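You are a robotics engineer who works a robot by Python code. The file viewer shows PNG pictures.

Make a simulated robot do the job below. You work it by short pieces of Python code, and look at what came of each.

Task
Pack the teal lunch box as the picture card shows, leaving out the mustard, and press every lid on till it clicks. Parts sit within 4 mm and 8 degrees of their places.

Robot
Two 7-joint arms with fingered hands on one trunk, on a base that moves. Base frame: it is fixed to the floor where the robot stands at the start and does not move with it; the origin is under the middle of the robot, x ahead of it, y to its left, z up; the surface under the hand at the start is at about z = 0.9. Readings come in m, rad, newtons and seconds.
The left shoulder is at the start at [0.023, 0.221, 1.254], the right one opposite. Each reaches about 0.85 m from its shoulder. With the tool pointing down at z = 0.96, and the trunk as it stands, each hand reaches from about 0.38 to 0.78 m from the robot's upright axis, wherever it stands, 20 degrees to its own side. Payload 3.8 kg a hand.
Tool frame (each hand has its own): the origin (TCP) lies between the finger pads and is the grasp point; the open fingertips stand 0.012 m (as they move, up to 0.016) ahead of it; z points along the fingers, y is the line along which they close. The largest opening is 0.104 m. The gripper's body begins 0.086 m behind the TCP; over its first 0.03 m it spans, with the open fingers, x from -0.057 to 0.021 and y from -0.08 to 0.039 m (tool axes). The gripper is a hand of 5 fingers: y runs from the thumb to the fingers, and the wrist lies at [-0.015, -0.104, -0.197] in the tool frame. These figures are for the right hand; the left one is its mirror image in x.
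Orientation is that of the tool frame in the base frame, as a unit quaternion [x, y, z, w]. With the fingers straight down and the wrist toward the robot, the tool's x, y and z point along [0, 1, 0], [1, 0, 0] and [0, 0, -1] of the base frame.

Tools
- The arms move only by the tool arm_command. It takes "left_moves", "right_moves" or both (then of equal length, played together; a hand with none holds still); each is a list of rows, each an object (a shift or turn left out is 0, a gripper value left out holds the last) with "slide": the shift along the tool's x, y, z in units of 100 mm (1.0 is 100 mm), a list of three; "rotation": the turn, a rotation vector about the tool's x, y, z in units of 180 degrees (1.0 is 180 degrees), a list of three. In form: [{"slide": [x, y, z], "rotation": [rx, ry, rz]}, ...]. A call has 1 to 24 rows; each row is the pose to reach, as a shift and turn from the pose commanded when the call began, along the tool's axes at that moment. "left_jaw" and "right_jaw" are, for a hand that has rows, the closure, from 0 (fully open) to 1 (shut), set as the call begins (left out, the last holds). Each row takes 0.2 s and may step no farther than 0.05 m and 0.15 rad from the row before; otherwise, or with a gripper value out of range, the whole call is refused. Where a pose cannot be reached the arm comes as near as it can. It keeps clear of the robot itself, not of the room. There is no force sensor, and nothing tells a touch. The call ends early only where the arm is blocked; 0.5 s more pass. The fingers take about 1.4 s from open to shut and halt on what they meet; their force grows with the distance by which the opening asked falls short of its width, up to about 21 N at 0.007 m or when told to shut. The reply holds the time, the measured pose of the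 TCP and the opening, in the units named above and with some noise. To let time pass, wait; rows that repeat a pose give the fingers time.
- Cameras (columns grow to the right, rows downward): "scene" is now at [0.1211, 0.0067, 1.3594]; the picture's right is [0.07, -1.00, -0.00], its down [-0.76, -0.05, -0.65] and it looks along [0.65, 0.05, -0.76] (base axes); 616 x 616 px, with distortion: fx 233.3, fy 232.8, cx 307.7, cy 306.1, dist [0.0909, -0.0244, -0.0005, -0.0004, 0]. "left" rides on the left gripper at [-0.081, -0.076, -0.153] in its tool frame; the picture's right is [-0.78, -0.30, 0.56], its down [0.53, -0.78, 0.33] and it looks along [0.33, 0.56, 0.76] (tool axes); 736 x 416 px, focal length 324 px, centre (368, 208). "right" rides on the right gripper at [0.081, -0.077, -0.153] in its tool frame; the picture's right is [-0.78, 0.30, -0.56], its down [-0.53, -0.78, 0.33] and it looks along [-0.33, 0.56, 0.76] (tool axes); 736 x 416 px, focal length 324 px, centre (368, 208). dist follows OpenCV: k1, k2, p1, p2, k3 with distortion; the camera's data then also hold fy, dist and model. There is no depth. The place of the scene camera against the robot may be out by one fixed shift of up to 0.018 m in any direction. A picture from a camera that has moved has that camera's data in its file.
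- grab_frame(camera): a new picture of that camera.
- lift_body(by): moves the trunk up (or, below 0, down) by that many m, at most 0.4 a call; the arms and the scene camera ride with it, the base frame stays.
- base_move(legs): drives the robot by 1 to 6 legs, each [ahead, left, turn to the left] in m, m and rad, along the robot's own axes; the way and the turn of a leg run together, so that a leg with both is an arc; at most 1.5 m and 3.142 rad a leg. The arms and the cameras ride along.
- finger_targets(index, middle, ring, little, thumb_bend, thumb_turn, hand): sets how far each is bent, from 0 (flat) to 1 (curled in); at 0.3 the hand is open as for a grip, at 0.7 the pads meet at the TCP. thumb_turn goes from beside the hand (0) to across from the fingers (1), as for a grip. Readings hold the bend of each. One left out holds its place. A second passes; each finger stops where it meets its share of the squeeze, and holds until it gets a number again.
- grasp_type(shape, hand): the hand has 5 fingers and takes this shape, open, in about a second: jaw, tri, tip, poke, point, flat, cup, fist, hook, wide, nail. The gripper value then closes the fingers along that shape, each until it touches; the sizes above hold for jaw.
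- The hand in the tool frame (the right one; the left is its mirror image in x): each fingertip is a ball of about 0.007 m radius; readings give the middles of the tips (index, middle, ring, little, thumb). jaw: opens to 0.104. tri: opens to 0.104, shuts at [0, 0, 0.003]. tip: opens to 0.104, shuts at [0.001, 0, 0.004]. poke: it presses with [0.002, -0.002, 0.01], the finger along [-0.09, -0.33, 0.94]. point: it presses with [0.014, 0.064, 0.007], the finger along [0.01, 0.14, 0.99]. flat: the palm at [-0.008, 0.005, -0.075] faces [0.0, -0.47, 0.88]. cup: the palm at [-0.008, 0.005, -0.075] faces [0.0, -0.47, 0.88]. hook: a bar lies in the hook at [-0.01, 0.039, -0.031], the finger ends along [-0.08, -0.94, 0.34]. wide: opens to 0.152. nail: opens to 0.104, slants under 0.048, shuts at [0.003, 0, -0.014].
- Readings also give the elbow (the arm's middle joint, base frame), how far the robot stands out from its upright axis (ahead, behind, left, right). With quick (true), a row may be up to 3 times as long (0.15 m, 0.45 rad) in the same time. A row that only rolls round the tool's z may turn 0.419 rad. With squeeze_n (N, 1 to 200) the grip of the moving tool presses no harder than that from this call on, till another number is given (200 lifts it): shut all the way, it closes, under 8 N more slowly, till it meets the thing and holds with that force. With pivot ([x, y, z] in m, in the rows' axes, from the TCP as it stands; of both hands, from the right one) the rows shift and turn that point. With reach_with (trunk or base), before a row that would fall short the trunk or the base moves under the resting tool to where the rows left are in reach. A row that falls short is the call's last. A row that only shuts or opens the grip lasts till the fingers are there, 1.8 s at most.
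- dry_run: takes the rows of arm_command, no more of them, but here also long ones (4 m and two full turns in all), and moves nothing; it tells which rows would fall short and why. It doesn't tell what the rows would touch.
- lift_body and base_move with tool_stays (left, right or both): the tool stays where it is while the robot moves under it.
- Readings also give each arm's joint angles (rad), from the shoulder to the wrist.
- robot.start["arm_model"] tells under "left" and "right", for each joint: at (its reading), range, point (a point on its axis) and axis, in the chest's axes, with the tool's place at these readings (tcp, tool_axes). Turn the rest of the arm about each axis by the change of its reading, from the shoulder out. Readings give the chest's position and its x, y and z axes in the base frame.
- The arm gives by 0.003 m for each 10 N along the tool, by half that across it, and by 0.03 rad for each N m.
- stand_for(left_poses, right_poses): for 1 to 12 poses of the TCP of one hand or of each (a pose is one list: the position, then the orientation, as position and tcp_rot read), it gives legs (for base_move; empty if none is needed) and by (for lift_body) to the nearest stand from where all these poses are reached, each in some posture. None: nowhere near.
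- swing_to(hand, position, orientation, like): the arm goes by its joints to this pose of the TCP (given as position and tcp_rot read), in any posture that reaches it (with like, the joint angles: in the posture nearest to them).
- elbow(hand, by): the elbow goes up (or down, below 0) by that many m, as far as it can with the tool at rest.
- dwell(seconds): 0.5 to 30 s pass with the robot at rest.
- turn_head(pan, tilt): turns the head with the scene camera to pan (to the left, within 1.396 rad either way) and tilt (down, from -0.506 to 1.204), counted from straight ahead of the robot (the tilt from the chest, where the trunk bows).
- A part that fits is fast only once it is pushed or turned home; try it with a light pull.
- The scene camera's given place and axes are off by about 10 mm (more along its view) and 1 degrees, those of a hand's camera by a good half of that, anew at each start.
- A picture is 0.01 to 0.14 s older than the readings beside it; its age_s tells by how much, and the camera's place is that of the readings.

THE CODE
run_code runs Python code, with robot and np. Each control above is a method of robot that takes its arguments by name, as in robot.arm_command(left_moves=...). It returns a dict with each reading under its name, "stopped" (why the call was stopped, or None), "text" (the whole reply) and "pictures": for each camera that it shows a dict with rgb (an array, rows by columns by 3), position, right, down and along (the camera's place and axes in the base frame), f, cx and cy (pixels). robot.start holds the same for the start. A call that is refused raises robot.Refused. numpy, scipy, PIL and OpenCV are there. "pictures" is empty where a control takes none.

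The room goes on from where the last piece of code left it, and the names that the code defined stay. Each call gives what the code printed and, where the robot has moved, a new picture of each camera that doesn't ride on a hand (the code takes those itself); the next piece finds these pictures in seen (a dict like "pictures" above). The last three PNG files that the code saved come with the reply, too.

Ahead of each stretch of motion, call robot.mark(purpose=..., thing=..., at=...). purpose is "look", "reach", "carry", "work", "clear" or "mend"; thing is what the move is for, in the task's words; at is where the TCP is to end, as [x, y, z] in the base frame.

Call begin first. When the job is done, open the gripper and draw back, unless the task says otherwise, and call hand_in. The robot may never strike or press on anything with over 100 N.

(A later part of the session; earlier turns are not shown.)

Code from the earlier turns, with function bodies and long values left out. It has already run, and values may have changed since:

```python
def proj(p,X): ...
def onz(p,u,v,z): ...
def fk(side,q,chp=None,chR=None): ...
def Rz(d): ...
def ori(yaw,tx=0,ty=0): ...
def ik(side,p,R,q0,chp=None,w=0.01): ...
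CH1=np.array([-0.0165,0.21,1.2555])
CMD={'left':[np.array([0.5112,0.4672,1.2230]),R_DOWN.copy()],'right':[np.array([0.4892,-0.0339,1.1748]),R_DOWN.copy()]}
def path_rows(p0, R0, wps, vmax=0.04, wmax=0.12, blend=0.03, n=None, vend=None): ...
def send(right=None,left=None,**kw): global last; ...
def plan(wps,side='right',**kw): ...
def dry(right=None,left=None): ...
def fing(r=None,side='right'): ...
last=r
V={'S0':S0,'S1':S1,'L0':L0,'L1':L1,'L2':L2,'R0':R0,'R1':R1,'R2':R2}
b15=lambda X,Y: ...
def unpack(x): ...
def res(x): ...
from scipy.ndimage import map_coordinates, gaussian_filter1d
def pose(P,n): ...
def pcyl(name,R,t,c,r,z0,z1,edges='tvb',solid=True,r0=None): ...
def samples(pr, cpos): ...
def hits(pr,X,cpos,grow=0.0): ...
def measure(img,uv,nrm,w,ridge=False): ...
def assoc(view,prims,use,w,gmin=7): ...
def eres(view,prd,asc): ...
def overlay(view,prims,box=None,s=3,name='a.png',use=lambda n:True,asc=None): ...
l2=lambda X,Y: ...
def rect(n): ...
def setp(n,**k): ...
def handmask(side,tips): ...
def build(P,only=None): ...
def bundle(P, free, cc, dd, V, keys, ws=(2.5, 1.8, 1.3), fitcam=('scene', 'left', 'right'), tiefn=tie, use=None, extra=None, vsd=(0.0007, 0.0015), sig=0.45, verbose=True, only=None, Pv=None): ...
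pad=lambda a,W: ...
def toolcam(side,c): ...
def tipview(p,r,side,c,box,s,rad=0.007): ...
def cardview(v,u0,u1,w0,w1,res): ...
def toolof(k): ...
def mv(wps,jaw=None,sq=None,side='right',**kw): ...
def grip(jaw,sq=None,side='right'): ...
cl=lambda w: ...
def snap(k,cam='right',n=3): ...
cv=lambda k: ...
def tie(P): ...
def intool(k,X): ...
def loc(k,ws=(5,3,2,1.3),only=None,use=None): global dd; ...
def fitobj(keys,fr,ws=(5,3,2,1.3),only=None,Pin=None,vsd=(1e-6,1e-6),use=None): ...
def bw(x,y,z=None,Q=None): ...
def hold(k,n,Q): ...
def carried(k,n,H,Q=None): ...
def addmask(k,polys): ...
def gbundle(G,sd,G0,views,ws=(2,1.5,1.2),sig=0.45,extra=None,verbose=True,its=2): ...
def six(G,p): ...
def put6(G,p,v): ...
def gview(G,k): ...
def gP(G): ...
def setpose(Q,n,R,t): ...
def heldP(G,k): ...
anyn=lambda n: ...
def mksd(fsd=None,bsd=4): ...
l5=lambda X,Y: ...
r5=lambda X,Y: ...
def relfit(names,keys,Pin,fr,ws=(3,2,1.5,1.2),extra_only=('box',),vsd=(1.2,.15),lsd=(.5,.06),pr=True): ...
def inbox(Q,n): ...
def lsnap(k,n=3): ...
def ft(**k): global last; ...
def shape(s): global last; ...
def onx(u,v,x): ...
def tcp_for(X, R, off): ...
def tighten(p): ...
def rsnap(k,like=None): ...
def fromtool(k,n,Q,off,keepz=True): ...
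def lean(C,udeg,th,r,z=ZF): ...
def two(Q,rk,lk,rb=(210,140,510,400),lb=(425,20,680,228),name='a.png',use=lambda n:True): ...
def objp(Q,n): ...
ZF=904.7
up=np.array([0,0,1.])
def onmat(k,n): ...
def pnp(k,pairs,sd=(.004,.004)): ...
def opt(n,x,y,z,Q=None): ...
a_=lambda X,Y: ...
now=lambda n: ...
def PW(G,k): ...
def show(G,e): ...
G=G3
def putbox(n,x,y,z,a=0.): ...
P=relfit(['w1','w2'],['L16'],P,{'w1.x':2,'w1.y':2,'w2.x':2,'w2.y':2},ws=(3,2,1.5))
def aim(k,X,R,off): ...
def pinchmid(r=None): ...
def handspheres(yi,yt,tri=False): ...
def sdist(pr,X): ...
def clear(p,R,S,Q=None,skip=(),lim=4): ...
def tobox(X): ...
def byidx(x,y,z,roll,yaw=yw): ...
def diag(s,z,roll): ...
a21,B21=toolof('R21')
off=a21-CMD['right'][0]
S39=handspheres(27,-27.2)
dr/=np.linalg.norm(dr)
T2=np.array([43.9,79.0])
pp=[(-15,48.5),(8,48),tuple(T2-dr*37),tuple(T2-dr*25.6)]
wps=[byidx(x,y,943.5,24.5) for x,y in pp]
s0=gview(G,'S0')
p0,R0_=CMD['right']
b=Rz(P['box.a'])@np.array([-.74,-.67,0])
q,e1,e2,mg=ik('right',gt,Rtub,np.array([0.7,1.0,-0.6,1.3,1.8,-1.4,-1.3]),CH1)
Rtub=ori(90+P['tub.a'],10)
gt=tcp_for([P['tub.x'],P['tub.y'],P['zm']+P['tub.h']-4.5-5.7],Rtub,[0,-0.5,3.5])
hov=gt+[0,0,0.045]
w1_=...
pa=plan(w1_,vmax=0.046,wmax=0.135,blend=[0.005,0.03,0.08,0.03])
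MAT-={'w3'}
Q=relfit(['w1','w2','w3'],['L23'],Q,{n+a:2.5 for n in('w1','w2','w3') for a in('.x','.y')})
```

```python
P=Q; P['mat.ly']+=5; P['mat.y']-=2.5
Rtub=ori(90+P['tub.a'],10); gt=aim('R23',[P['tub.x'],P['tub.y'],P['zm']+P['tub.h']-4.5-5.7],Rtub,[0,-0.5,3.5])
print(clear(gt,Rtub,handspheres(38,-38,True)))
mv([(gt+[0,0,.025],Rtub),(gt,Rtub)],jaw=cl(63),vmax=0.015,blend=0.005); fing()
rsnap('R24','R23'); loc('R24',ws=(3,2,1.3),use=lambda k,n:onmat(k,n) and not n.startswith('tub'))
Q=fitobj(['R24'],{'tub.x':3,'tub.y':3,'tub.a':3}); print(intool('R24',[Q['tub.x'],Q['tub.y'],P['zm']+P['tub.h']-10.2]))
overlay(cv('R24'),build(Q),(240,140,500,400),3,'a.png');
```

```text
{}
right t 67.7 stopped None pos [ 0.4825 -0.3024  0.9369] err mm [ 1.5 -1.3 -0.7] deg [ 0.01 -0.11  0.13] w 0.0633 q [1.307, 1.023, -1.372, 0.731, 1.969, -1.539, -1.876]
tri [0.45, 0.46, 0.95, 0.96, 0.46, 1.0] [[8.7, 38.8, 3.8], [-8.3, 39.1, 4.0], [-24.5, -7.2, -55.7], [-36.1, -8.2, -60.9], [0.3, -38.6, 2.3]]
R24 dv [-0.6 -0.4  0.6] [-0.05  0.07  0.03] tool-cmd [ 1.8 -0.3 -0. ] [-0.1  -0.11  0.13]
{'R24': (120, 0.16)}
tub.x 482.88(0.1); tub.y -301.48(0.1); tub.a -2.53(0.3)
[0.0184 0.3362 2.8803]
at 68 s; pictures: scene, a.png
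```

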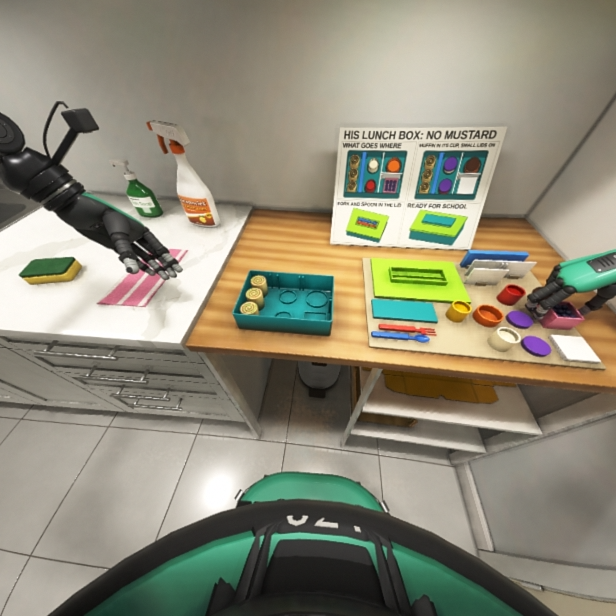

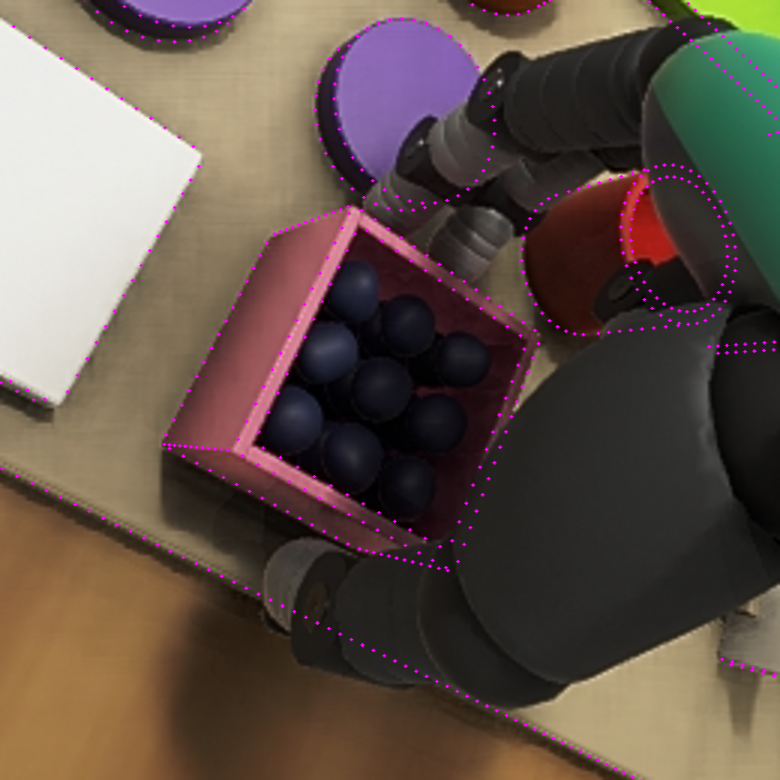

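```python
grip(1.0,10)
rsnap('R25','R24'); loc('R25',ws=(3,2,1.3),use=lambda k,n:onmat(k,n) and not n.startswith('tub'))
Q['tub.rx']=Q['tub.ry']=0.
Q=fitobj(['R25'],{'tub.x':3,'tub.y':3,'tub.a':3,'tub.z':1,'tub.rx':2,'tub.ry':2},Pin=Q); H=hold('R25','tub',Q); print(H[1]*1000)
def tcp_of(Ro,to,H):
    R=Ro@H[0].T; return to-R@H[1],R
Rt,tb=lean((P['box.sx'],P['box.sy']+0.2),-90,9,24.8,ZF); Rtub_o=Rt@Rz(P['box.a']); tg,Rh=tcp_of(Rtub_o,tb,H); print(tg)
f=np.array(last['right_fingertips'])*1000; print(clear(tg,Rh,handspheres(f[0,1],f[4,1],True),lim=6))
hov=tg+np.array([0.0,0.003,0.062]); p0=CMD['right'][0]
pa=plan([(np.r_[p0[:2],1.02],Rtub),(np.r_[hov[:2],1.025],Rh),(hov,Rh)],blend=[0.025,0.03],vmax=0.04)
t=dry(pa+[(tg,Rh)]).split('\n')[0]; print(len(pa),t)
overlay(cv('R25'),build(Q),(240,140,500,400),3,'b.png')
if t.startswith('every') and 0.04<last['right_grip_width']<0.052:
    robot.mark(purpose='carry',thing='berry tub',at=tg.tolist())
    send(pa); fing(); MAT-={'tub'}
    rsnap('R26'); lsnap('L26'); Q=carried('R26','tub',H,Q)
    Q=relfit(['tub'],['R26','L26'],Q,{'tub.x':3,'tub.y':3,'tub.z':2,'tub.a':3,'tub.rx':3,'tub.ry':3},ws=(5,3,2,1.5,1.2),extra_only=('box','w1','w2','w3'))
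    two(Q,'R26','L26',rb=(170,80,510,416),lb=(425,20,736,228))
```

```text
right t 69.2 stopped None pos [ 0.4825 -0.3025  0.9371] err mm [ 1.5 -1.4 -0.5] deg [ 0.01 -0.11  0.13] w 0.046 q [1.309, 1.025, -1.372, 0.731, 1.969, -1.539, -1.876]
tri [0.52, 0.53, 0.98, 0.99, 0.52, 1.0] [[9.4, 29.7, 3.9], [-8.8, 30.3, 3.8], [-25.3, -6.3, -59.4], [-35.5, -6.5, -65.7], [-0.3, -32.2, 3.0]]
R25 dv [-0.6 -0.3  0.6] [-0.05  0.07  0.02] tool-cmd [ 1.9 -0.3  0.2] [-0.1  -0.14  0.14]
{'R25': (109, 0.12)}
tub.x 482.73(0.3); tub.y -302.46(0.3); tub.a -2.67(0.3); tub.z 907.21(0.5); tub.rx -1.39(0.4); tub.ry -0.03(0.3)
[ 0.2059  4.2871 30.2428]
[0.4473 0.2274 0.9387]
{'thb-box/wy1': 1.3, 'tnail-box/wy1': 3.6}
18 every row is in reach
right t 73.3 stopped None pos [0.4485 0.2307 0.9991] err mm [ 1.2  0.3 -1.6] deg [-0.01  0.24  0.12] w 0.045 q [1.496, 0.398, -1.52, 1.557, 1.59, -1.262, -0.398]
tri [0.53, 0.53, 1.0, 1.0, 0.52, 1.0] [[8.2, 28.9, 3.7], [-7.7, 28.2, 3.7], [-25.2, -4.0, -66.1], [-36.9, -5.1, -70.7], [-0.3, -32.2, 3.0]]
{'R26': (458, 0.17), 'L26': (652, 0.17)}
  R26 [ 1.36  0.82 -0.82  0.   -0.03 -0.1 ]  L26 [-0.08  0.15  0.04  0.   -0.    0.01]
  tub x -37.6 y -64.4 z 971.2 tilt -9.3 0.5 yaw 0.1 {'x': 0.2, 'y': 0.2, 'z': 0.4, 'a': 0.3, 'rx': 0.4, 'ry': 0.3}
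at 73 s; pictures: scene, b.png, a.png
```

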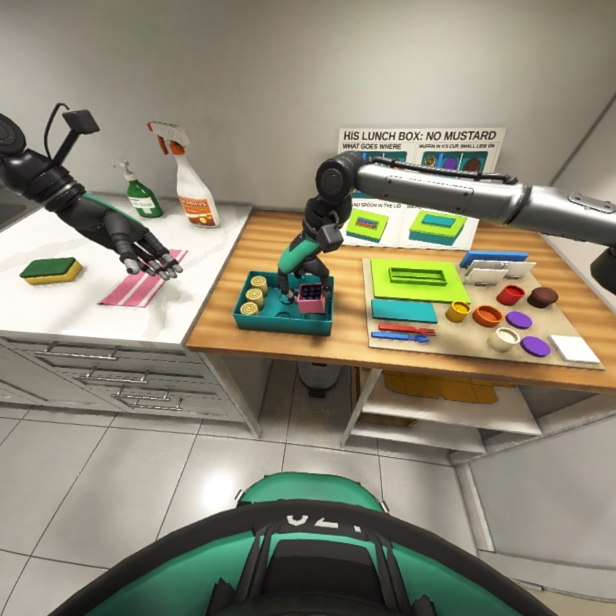

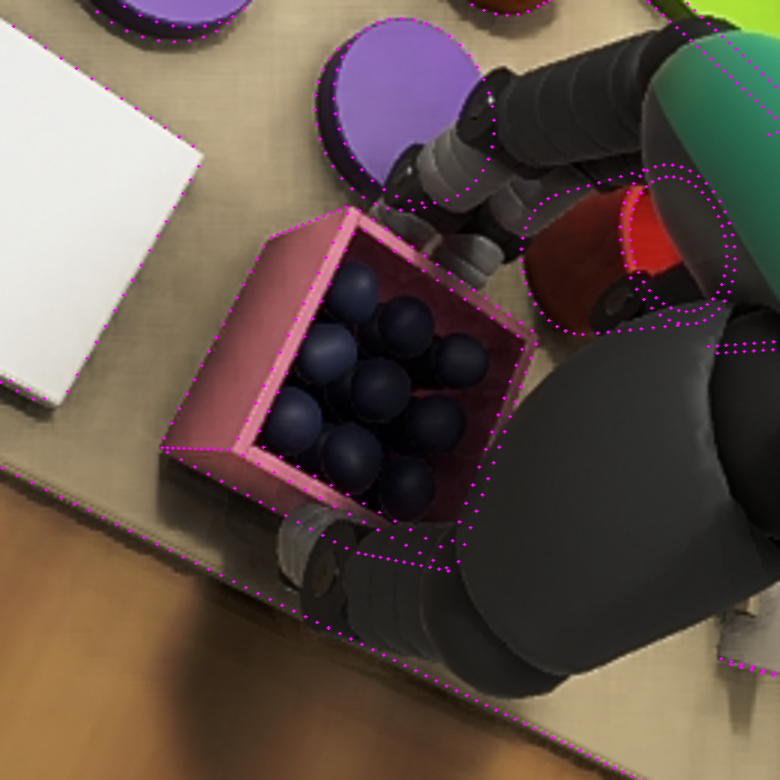

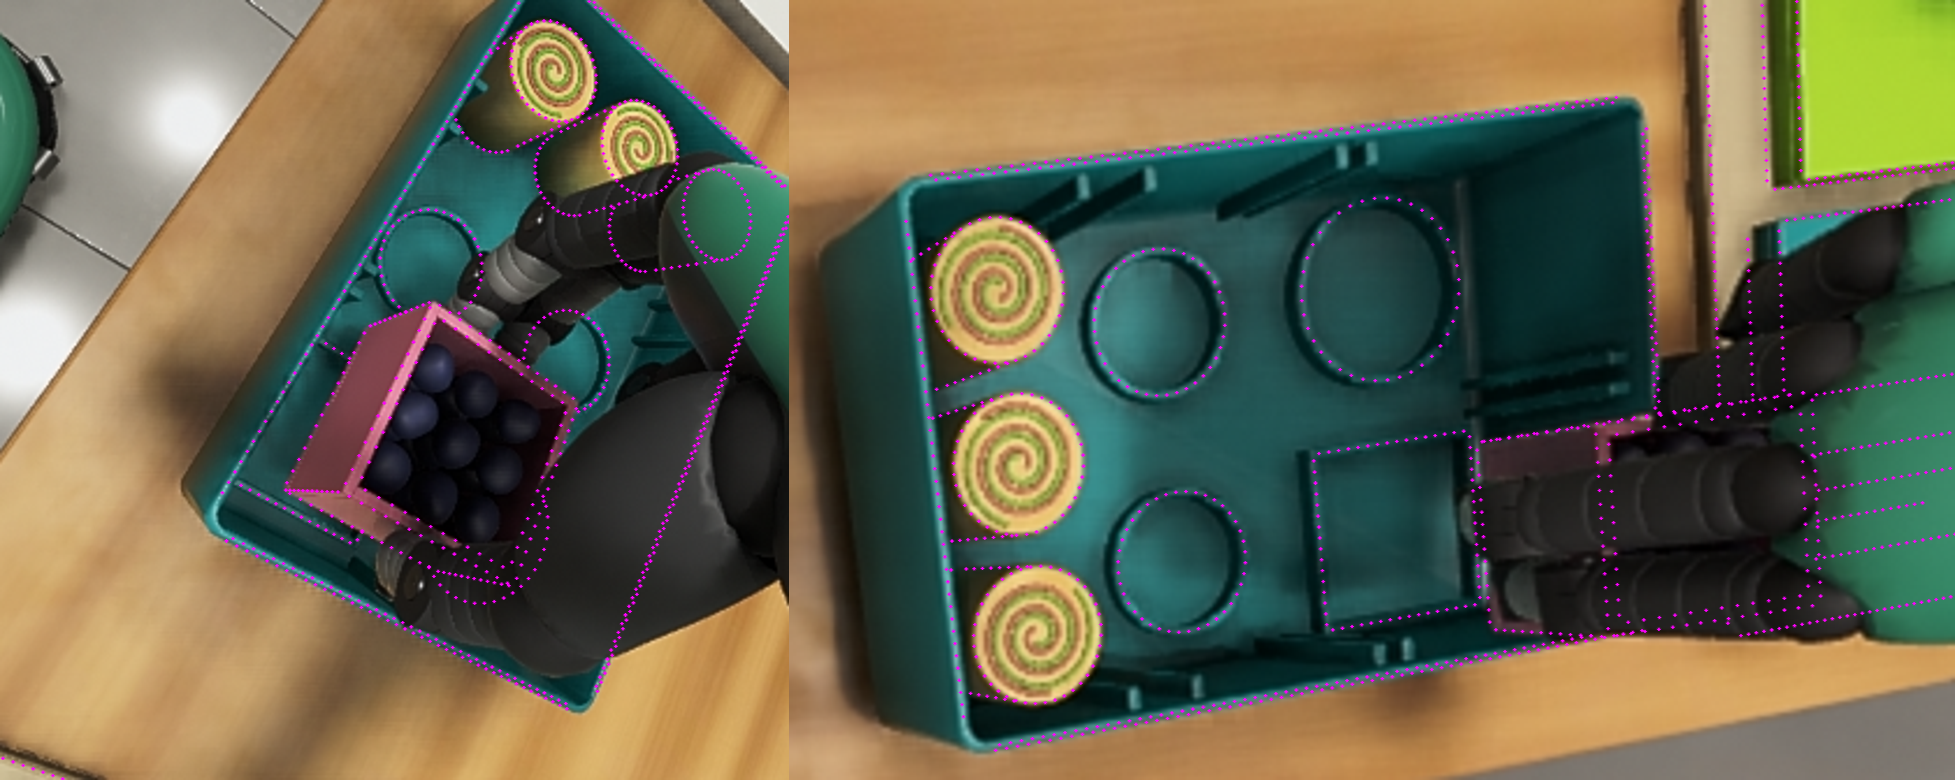

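```python
def cmd_for(k,n,Q,Ro,to):
    """command that takes held object n from its pose in Q (view k) to (Ro,to)"""
    H=hold(k,n,Q); p,R=tcp_of(Ro,to,H); a,B=toolof(k); pc,Rc=V[k]['cmd']
    return p-(a-pc),Rc@B.T@R if False else (Rc@B.T)@R,p,R,H
Rt,tb=lean((P['box.sx'],P['box.sy']+0.1),-90,11,24.8,ZF-0.2)
tg,Rh,pt,Rtr,H2=cmd_for('R26','tub',Q,Rt@Rz(P['box.a']),tb)
f=np.array(last['right_fingertips'])*1000; Sx=handspheres(f[0,1],f[4,1],True)
pa=plan([(tg+[0,0.002,0.025],Rh),(tg+[0,0,0.008],Rh),(tg,Rh)],vmax=0.016,blend=0.004)
print([clear(p+pt-tg,R,Sx,lim=4) for p,R in pa])
send(pa); fing()
rsnap('R27','R26'); lsnap('L27'); Q=carried('R27','tub',H2,Q)
Q=relfit(['tub'],['R27','L27'],Q,{'tub.x':2,'tub.y':2,'tub.z':2,'tub.a':2,'tub.rx':2,'tub.ry':2},ws=(3,2,1.5,1.2),extra_only=('box','w1','w2','w3'))
two(Q,'R27','L27',rb=(170,80,510,416)); print(H2[1]*1000,hold('R27','tub',Q)[1]*1000, tobox(opt('tub',0,24.8,0,Q)))
```

```text
[{}, {}, {}, {}, {}, {}, {}]
right t 74.9 stopped None pos [0.4488 0.2278 0.9383] err mm [ 1.6 -0.5 -0.2] deg [0.09 0.   0.13] w 0.0453 q [1.407, 0.375, -1.576, 1.515, 1.494, -1.19, -0.414]
tri [0.53, 0.53, 1.0, 1.0, 0.53, 1.0] [[8.2, 28.9, 3.7], [-9.0, 28.9, 4.5], [-25.2, -4.0, -66.1], [-36.9, -5.1, -70.7], [0.9, -32.3, 2.1]]
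{'R27': (417, 0.31), 'L27': (603, 0.18)}
  R27 [-1.52  1.4  -0.52 -0.13  0.17 -0.11]  L27 [-0.07  0.25 -0.01 -0.   -0.01 -0.01]
  tub x -36.0 y -66.4 z 909.1 tilt -10.9 -0.9 yaw -0.8 {'x': 0.4, 'y': 0.4, 'z': 0.5, 'a': 0.3, 'rx': 0.6, 'ry': 0.6}
[ 0.5162  2.943  29.9464] [ 0.4019  2.929  29.9291] [-35.6 -42.  904.4]
at 75 s; pictures: scene, a.png
```

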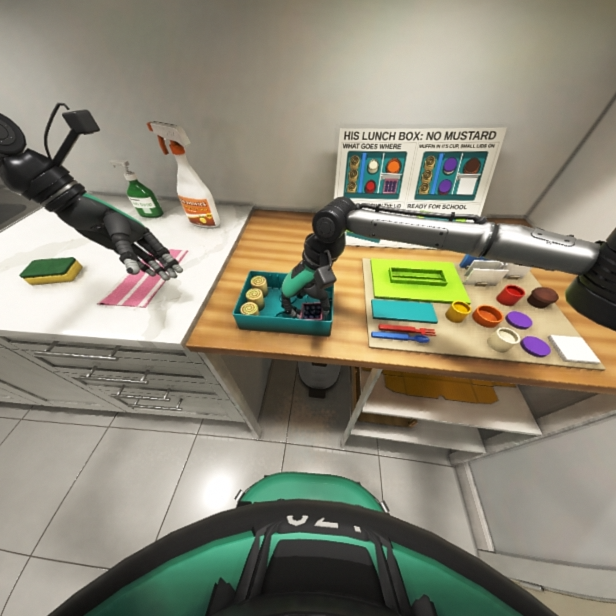

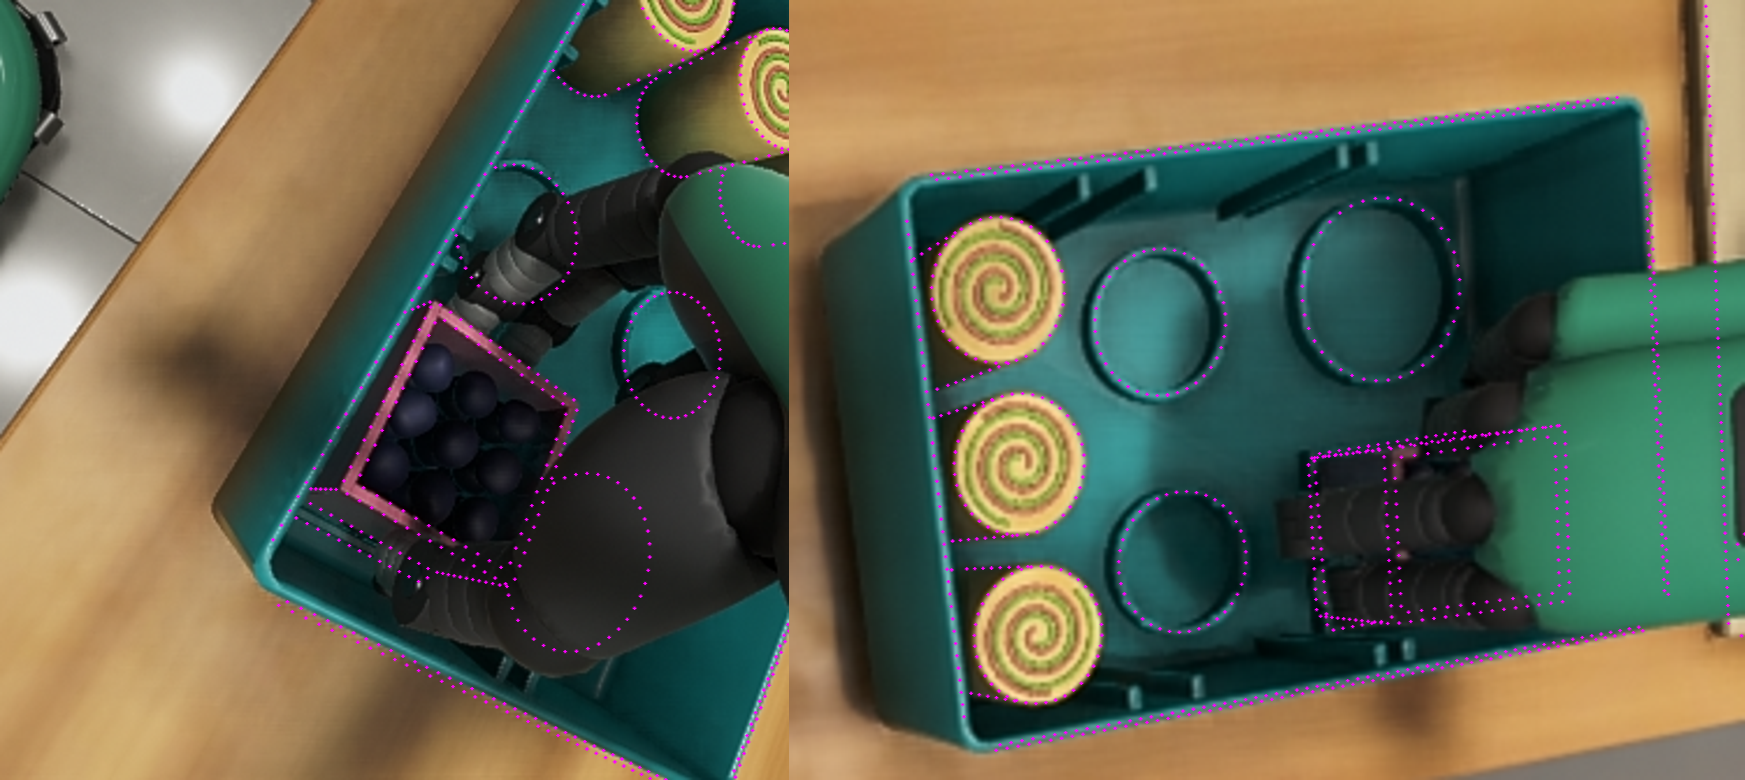

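```python
p0,R0_=CMD['right']; lf=Rz(P['box.a'])@np.array([0,1.,0])
robot.mark(purpose='clear',thing='berry tub',at=(p0+[0,0,.05]).tolist())
send([(p0+lf*.0005,R0_),(p0+lf*.001+up*.001,R0_),(p0+lf*.0015+up*.005,R0_),(p0+lf*.003+up*.015,R0_),(p0+lf*.004+up*.03,R0_),(p0+lf*.004+up*.045,R0_)],right_jaw=cl(54)); fing()
rsnap('R28','R26'); lsnap('L28'); putbox('tub',P['box.sx'],P['box.sy'],ZF); P['tub.rx']=P['tub.ry']=0.
Q=relfit(['tub'],['R28','L28'],P,{'tub.x':2,'tub.y':2,'tub.z':2,'tub.a':2,'tub.rx':3,'tub.ry':3},ws=(4,3,2,1.5,1.2),extra_only=('box','w1','w2','w3'))
two(Q,'R28','L28',rb=(170,80,510,416))
```

```text
right t 77.5 stopped None pos [0.4473 0.2321 0.9856] err mm [-0.1 -0.2  2.1] deg [0.09 0.   0.13] w 0.0537 q [1.485, 0.375, -1.545, 1.543, 1.553, -1.253, -0.386]
tri [0.49, 0.5, 0.95, 0.96, 0.5, 1.0] [[9.2, 34.2, 3.8], [-8.9, 34.4, 4.5], [-26.0, -7.4, -56.4], [-36.0, -8.4, -61.7], [-0.4, -34.5, 2.5]]
{'R28': (467, 0.18), 'L28': (647, 0.17)}
  R28 [ 0.41  0.3   0.66  0.04  0.02 -0.11]  L28 [-0.02  0.32 -0.02 -0.   -0.01 -0.  ]
  tub x -36.9 y -67.8 z 904.7 tilt -1.3 0.2 yaw -0.1 {'x': 0.3, 'y': 0.7, 'z': 0.4, 'a': 0.4, 'rx': 1.1, 'ry': 0.5}
at 78 s; pictures: scene, a.png
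```

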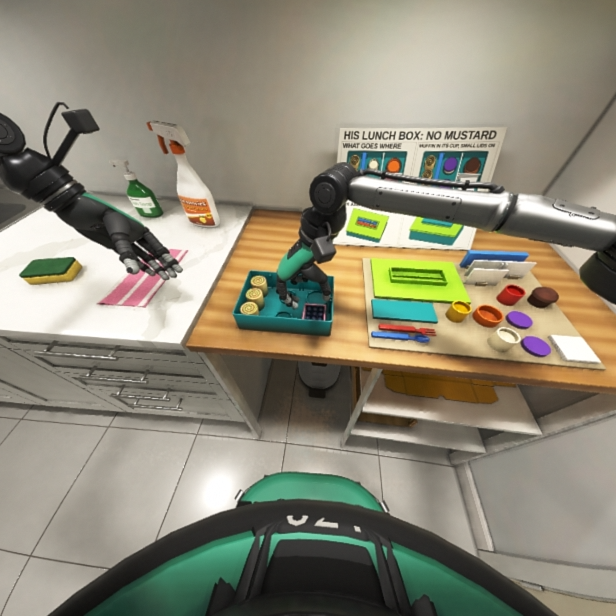

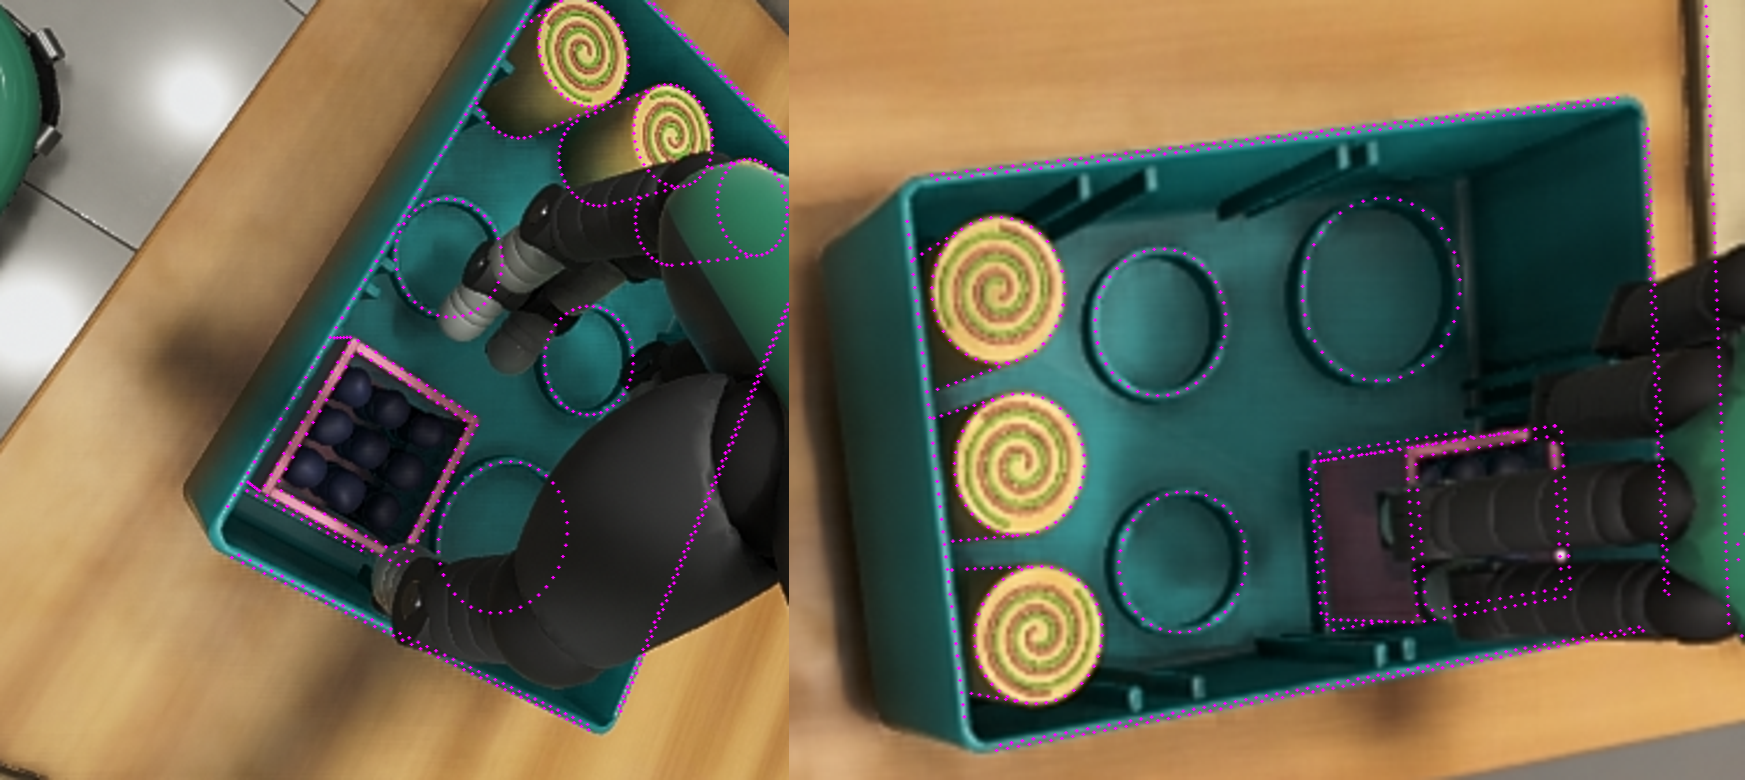

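```python
putbox('tub',-36.9,-67.2,ZF)
Rc=ori(35); gc=tcp_for([P['cup.x'],P['cup.y'],926.0],Rc,[0,-22.6,0])-[0.0015,0,0.0003]; hov=gc+up*.035
p0,R0_=CMD['right']
pa=plan([(p0+[0,-0.02,0.025],R0_),(np.r_[hov[:2]+[0,0.02],1.005],Rc),(hov,Rc)],blend=[0.015,0.035],vmax=0.042)
print(len(pa),dry(pa+[(gc,Rc)]).split('\n')[0],clear(gc,Rc,handspheres(15,-15,True),lim=6))
robot.mark(purpose='reach',thing='muffin cup',at=gc.tolist())
send(pa,right_jaw=cl(17)); fing()
rsnap('R29'); lsnap('L29')
loc('R29',use=lambda k,n:onmat(k,n) and not n.startswith('cup'))
Q=fitobj(['R29'],{'cup.x':3,'cup.y':3}); print(intool('R29',[Q['cup.x'],Q['cup.y'],P['zm']+P['cup.h']]))
Q=relfit(['tub'],['L29'],Q,{'tub.x':2,'tub.y':2,'tub.a':2},extra_only=('box','w1','w2','w3'))
two(Q,'R29','L29',rb=(170,80,510,416))
```

```text
13 every row is in reach {'tnail-mat': 5.7, 'idx-cup': 5.6, 'thb-cup': -13.2, 'tnail-cup': -10.7, 'idx-lid': 1.7, 'inail-lid': 5.3}
right t 81.2 stopped None pos [ 0.4959 -0.1532  0.9611] err mm [0.4 0.9 0.4] deg [ 0.1  -0.05  0.08] w 0.0174 q [1.229, 1.375, -1.403, 1.672, 1.747, -0.764, -0.45]
tri [0.63, 0.64, 0.95, 0.96, 0.64, 1.0] [[8.2, 16.0, 4.0], [-9.0, 15.8, 3.4], [-25.3, -7.3, -55.4], [-37.2, -7.9, -60.6], [-0.6, -15.1, 3.0]]
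R29 dv [0.7 1.4 0.6] [-0.05 -0.02  0.08] tool-cmd [0.5 1.1 2. ] [ 0.07  0.25 -0.08]
{'R29': (92, 0.18)}
cup.x 477.51(0.1); cup.y -168.66(0.1)
[ -2.4241 -24.0539  34.2053]
{'L29': (828, 0.16)}
  L29 [-0.13  0.15  0.02 -0.   -0.01 -0.  ]
  tub x -36.6 y -66.5 z 904.7 tilt 0.0 0.0 yaw -0.0 {'x': 0.2, 'y': 0.2, 'a': 0.4}
at 81 s; pictures: scene, a.png
```

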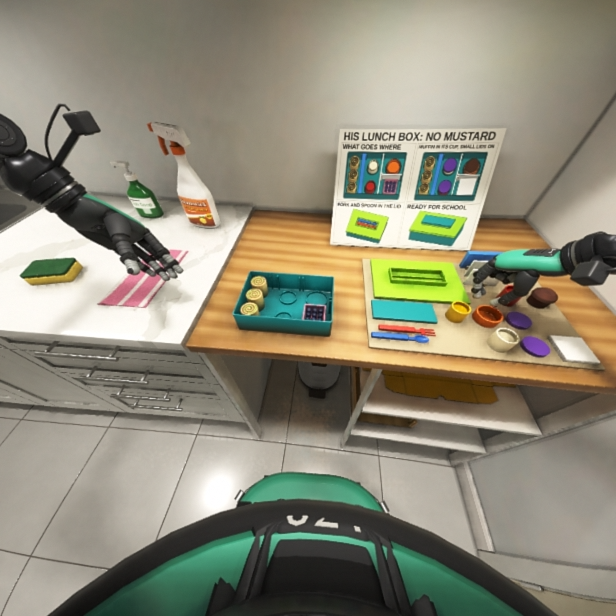

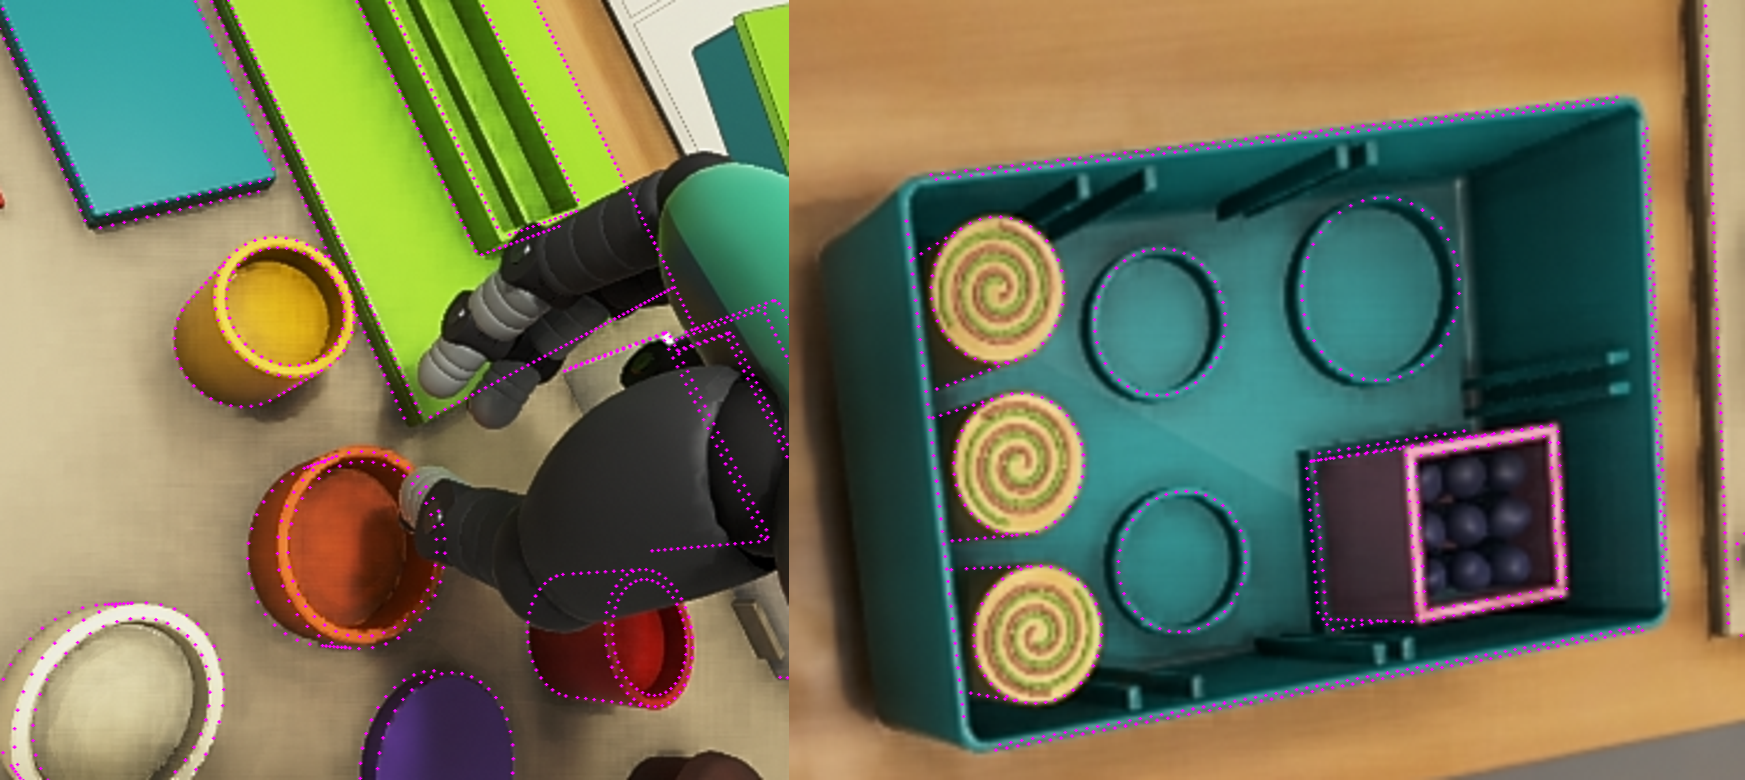

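```python
P=Q
gc=aim('R29',[P['cup.x']+.5,P['cup.y']+.3,927.0],Rc,[-0.4,-22.4,0]); gc[2]=0.926
mv([(gc+up*.02,Rc),(gc,Rc)],vmax=0.015,blend=0.005)
rsnap('R30','R29'); loc('R30',ws=(3,2,1.3),use=lambda k,n:onmat(k,n) and not n.startswith('cup'))
Q=fitobj(['R30'],{'cup.x':3,'cup.y':3}); print(intool('R30',[Q['cup.x'],Q['cup.y'],P['zm']+P['cup.h']]))
overlay(cv('R30'),build(Q),(240,140,500,400),3,'a.png');
```

```text
right t 82.4 stopped None pos [ 0.4957 -0.1565  0.9272] err mm [ 0.1 -0.2  1.2] deg [ 0.1  -0.05  0.08] w 0.0174 q [1.166, 1.344, -1.421, 1.623, 1.761, -0.691, -0.499]
R30 dv [ 0.3  0.7 -0.7] [-0.03  0.03 -0.09] tool-cmd [1.5 1.5 0. ] [ 0.1  -0.02  0.04]
{'R30': (54, 0.39)}
cup.x 477.02(0.2); cup.y -170.01(0.2)
[ -0.941  -25.1069  -2.6195]
at 82 s; pictures: scene, a.png
```

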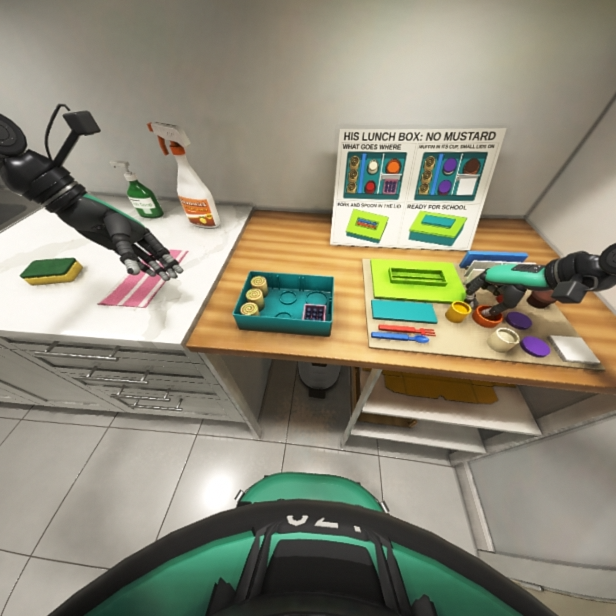

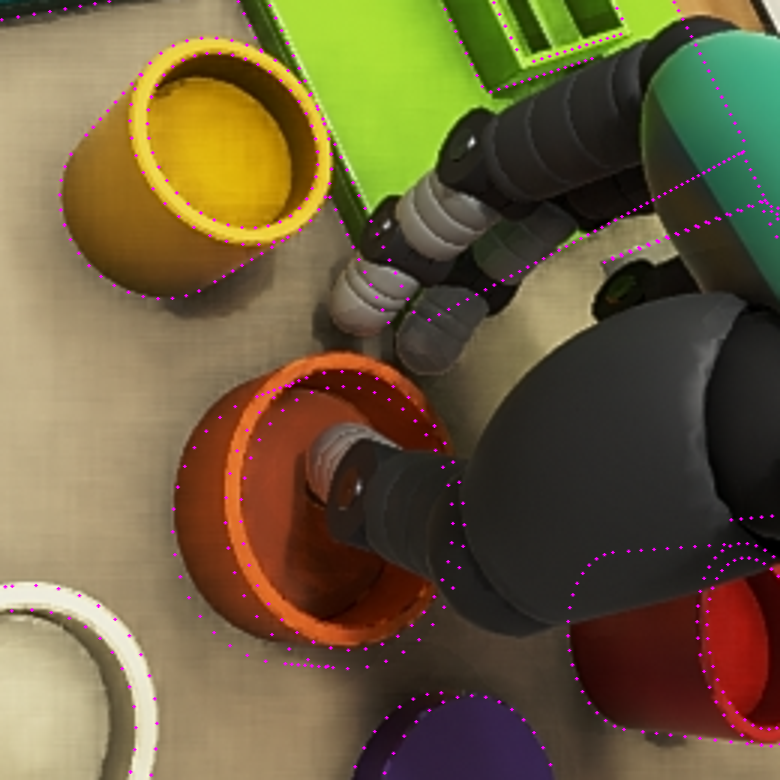

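```python
src3=r'''
COL=dict(red=(170,30,25),must=(205,150,20),cup=(190,75,25),pl1=(105,60,150),pl2=(105,60,150),tub=(185,90,105),lid=(140,195,35),cov=(30,135,135),box=(25,115,112),ice=(45,105,190),fork=(210,55,45),spoon=(45,85,185),muf=(70,40,32),w1=(190,155,85),w2=(190,155,85),w3=(190,155,85))
def measure(img,uv,nrm,w,ridge=False,mode=None,col=None):
    s=np.arange(-w-2.5,w+2.51,0.25); tg=np.stack([-nrm[:,1],nrm[:,0]],1); pr=0
    for o in (-1,0,1):
        xy=uv[:,None,:]+s[None,:,None]*nrm[:,None,:]+o*tg[:,None,:]
        pr=pr+np.stack([map_coordinates(img[...,k],[xy[...,1],xy[...,0]],order=1,mode='nearest') for k in range(3)],-1)/3
    lum=pr.sum(-1); pol=np.ones_like(lum)
    if ridge: g=np.maximum(0,-gaussian_filter1d(lum,3.5,axis=1,order=2))*30
    else:
        g=np.linalg.norm(gaussian_filter1d(pr,2,axis=1,order=1),axis=-1)*4
        if mode is not None:
            dl=np.roll(lum,5,1)-np.roll(lum,-5,1)   # inside minus outside
            pol=np.where(mode[:,None]==1,np.where(dl>0,1,.2),np.where(mode[:,None]==2,np.where(dl<0,1,.2),1.))
            if col is not None:
                c=np.array(col,float); c/=c.sum(); d=np.linalg.norm((pr+1)/(lum[...,None]+3)-c,axis=-1)
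                dd_=np.roll(d,-7,1)-np.roll(d,7,1)
                pol=np.where(mode[:,None]==0,np.clip(.15+dd_/.08,.1,1),pol)
    pk=np.zeros_like(g,bool); pk[:,1:-1]=(g[:,1:-1]>g[:,:-2])&(g[:,1:-1]>=g[:,2:]); pk&=(np.abs(s)<=w)
    sc=np.where(pk,np.sqrt(g)*pol*np.exp(-.5*(s/(w*.8))**2),0); i=np.clip(sc.argmax(1),1,len(s)-2); k=np.arange(len(i))
    a,b,c=g[k,i-1],g[k,i],g[k,i+1]; off=s[i]+.25*np.clip(.5*(a-c)/np.minimum(a-2*b+c,-1e-9),-1,1)
    return off,np.where(sc.max(1)>0,b,0),pol[k,i]
def assoc(view,prims,use,w,gmin=6):
    cp=view['position']; img=view['rgb'].astype(np.float32); H,W=img.shape[:2]; out=[]
    for pr in prims:
        if not pr['edges'] or not use(pr['name']): continue
        X,T,ok,sl=samples(pr,cp); nm_=pr['name']; base=nm_.split('/')[0]
        ok=ok&(((X-cp)@view['along'])>0.03)
        uv=proj(view,X); ok&=(uv[:,0]>4)&(uv[:,0]<W-5)&(uv[:,1]>4)&(uv[:,1]<H-5)
        if not ok.any(): continue
        for o in prims:
            if o is pr or not o['solid'] or o['name'].startswith('mat'): continue
            ok&=~hits(o,X,cp,-0.0004 if o['name'].split('/')[0]==base else 0.0008)
        if view.get('mask') is not None:
            ii=np.clip(uv.round().astype(int),0,[W-1,H-1]); ok&=~view['mask'][ii[:,1],ii[:,0]]
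        idx=np.where(ok)[0]
        if not len(idx): continue
        u=uv[idx]; d=proj(view,X[idx]+T[idx]*1e-4)-u; d/=np.linalg.norm(d,axis=1)[:,None]+1e-12; n=np.stack([-d[:,1],d[:,0]],1)
        zl=((X[idx]-pr['t'])@pr['R'])[:,2]; top=np.abs(zl-pr['z1'])<1e-6
        cen=pr['t']+np.outer(np.where(top,pr['z1'],(pr['z0']+pr['z1'])/2),pr['R'][:,2]); dirn=proj(view,X[idx]+(cen-X[idx])*0.01)-u
        n*=np.where((n*dirn).sum(1)>0,-1,1)[:,None]     # outward
        mode=np.where(sl[idx],0,np.where(top,1,3))
        if nm_.endswith('/i'): mode[:]=2
        if base in('wl','ld','sd','mayo'): mode=np.where(top&(mode!=2),1,mode)
        if nm_=='lid/tray': mode[:]=2
        off,g,pol=measure(img,u,n,w,'r' in pr['edges'],mode,COL.get(base)); k=(g>gmin)&(pol>.3)
        if k.any(): out.append((nm_,idx[k],u[k]+n[k]*off[k,None],n[k],np.minimum(1,g[k]/25)**.5))
    return out
'''
exec(src3); open('lib3.py','w').write(src3)
loc('R30',ws=(3,2,1.3),use=lambda k,n:onmat(k,n) and not n.startswith('cup'))
Q=fitobj(['R30'],{'cup.x':3,'cup.y':3},Pin=Q,ws=(7,5,3,2,1.3)); print(intool('R30',[Q['cup.x'],Q['cup.y'],P['zm']+P['cup.h']]))
overlay(cv('R30'),build(Q),(240,140,500,400),3,'a.png');
```

```text
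R30 dv [ 0.2  0.5 -0.1] [-0.07 -0.05 -0.08] tool-cmd [1.1 1.3 0.4] [0.11 0.07 0.04]
{'R30': (93, 0.18)}
cup.x 478.64(0.1); cup.y -167.45(0.1)
[  0.1544 -21.9728  -2.192 ]
at 82 s; pictures: a.png
```

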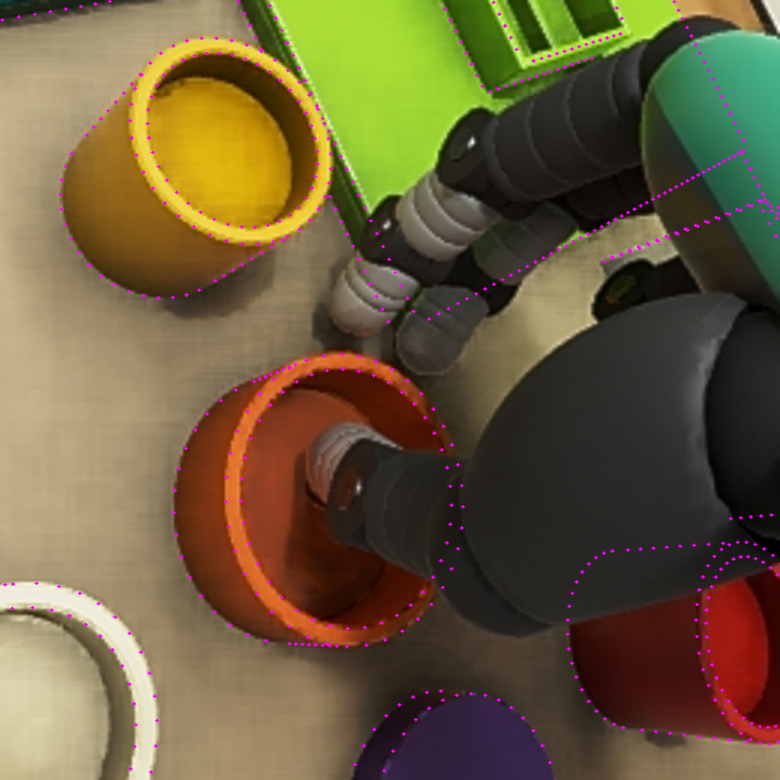

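```python
P=Q
grip(1.0,8)
rsnap('R31','R30'); loc('R31',ws=(3,2,1.3),use=lambda k,n:onmat(k,n) and not n.startswith('cup'))
Q=dict(P); Q['cup.rx']=Q['cup.ry']=0.
Q=fitobj(['R31'],{'cup.x':3,'cup.y':3,'cup.z':1.5,'cup.rx':4,'cup.ry':4},Pin=Q,ws=(7,5,3,2,1.3)); H=hold('R31','cup',Q); print(H[1]*1000,H[0][:,2])
overlay(cv('R31'),build(Q),(240,140,500,400),3,'a.png');
```

```text
right t 83.7 stopped None pos [ 0.4956 -0.1568  0.9275] err mm [ 0.  -0.5  1.5] deg [ 0.1  -0.05  0.08] w 0.0 q [1.166, 1.346, -1.421, 1.625, 1.761, -0.691, -0.499]
tri [0.7, 0.7, 0.95, 0.96, 0.7, 1.0] [[9.5, 3.8, 4.0], [-9.6, 7.8, 4.1], [-24.5, -7.3, -55.2], [-37.1, -7.9, -60.9], [0.4, -6.6, 2.7]]
R31 dv [ 0.1  0.6 -0.1] [-0.05 -0.05 -0.08] tool-cmd [1.  1.1 0.7] [0.08 0.04 0.02]
{'R31': (89, 0.15)}
cup.x 479.97(0.4); cup.y -171.37(0.3); cup.z 907.66(0.7); cup.rx -0.16(0.7); cup.ry -0.64(0.6)
[ -3.7454 -22.9564  19.0462] [ 0.0103 -0.0072 -0.9999]
at 84 s; pictures: scene, a.png
```

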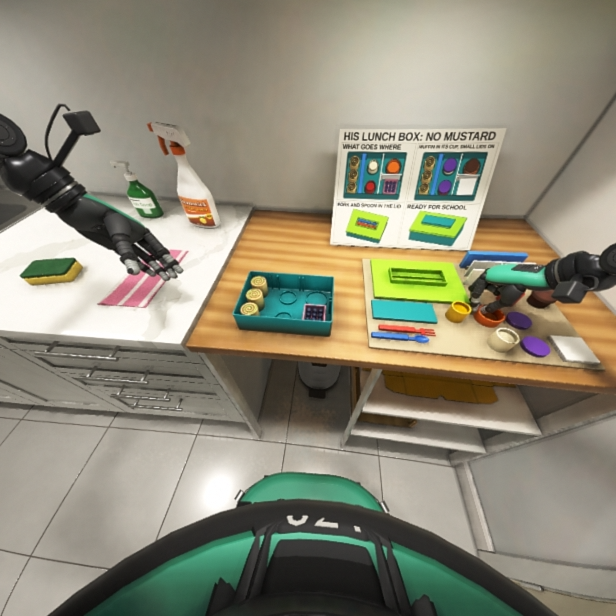

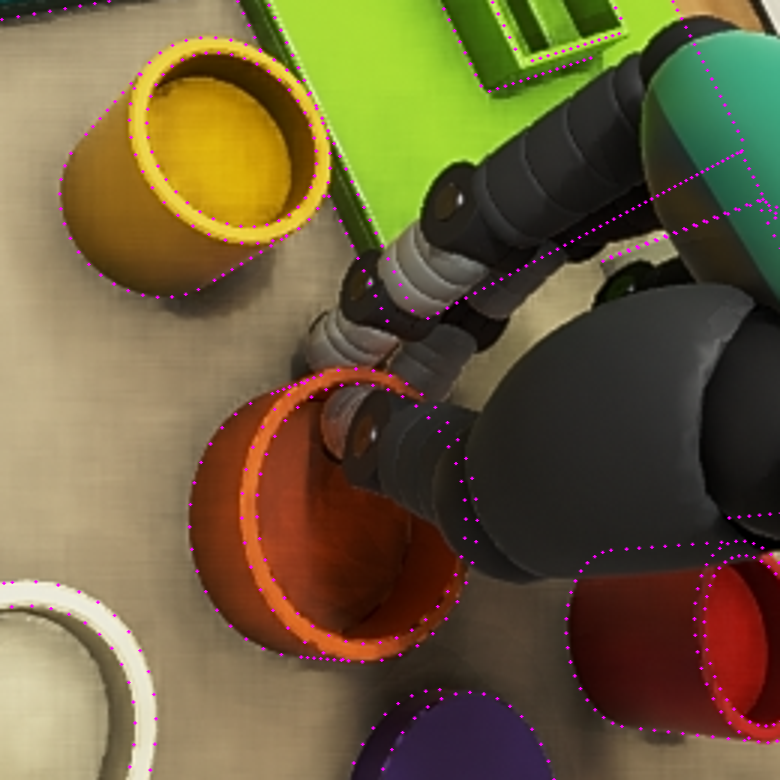

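```python
Rh=ori(108); tb=bw(P['box.cx1'],P['box.cy1'],ZF); tg=tb-Rh@H[1]; hov=tg+up*.064; p0=CMD['right'][0]
print(clear(tg,Rh,handspheres(7,-7,True),lim=8),clear(tg,Rh,handspheres(13,-13,True),lim=8))
pa=plan([(np.r_[p0[:2],1.0],Rc),(np.r_[hov[:2],1.003],Rh),(hov,Rh)],blend=[0.03,0.012],vmax=0.04)
t=dry(pa+[(tg,Rh)]).split('\n')[0]; print(len(pa),t)
ALLB=['box','w1','w2','w3','tub']
if t.startswith('every'):
    robot.mark(purpose='carry',thing='muffin cup',at=tg.tolist())
    send(pa); fing(); MAT-={'cup'}
    rsnap('R32'); lsnap('L32'); Q=carried('R32','cup',H,Q)
    Q=relfit(['cup'],['R32','L32'],Q,{'cup.x':3,'cup.y':3,'cup.z':2,'cup.rx':4,'cup.ry':4},ws=(6,4,3,2,1.5,1.2),extra_only=ALLB)
    two(Q,'R32','L32',rb=(170,80,510,416),lb=(425,0,736,228)); print(hold('R32','cup',Q)[1]*1000)
```

```text
{'curl-box/wx0': 3.3} {'curl-box/wx0': 3.3}
15 every row is in reach
right t 87.2 stopped None pos [0.5103 0.2394 0.9877] err mm [-0.1 -0.1 -0. ] deg [-0.11 -0.02 -0.05] w 0.0 q [1.401, 0.291, -1.419, 1.094, 1.939, -1.278, -1.187]
tri [0.7, 0.7, 1.0, 1.0, 0.71, 1.0] [[9.8, 4.1, 4.4], [-9.2, 6.0, 2.3], [-25.0, -5.0, -65.6], [-37.0, -5.6, -69.4], [0.1, -6.0, 3.6]]
{'R32': (661, 0.25), 'L32': (779, 0.16)}
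  R32 [ 0.67  0.17 -0.4   0.08 -0.01 -0.01]  L32 [-0.06 -0.03  0.09  0.01 -0.01 -0.  ]
  cup x 36.7 y -67.4 z 969.9 tilt -1.7 1.6 yaw 75.1 {'x': 0.3, 'y': 0.3, 'z': 0.3, 'rx': 0.6, 'ry': 0.6}
[ -3.0889 -23.4266  17.7421]
at 87 s; pictures: scene, a.png
```

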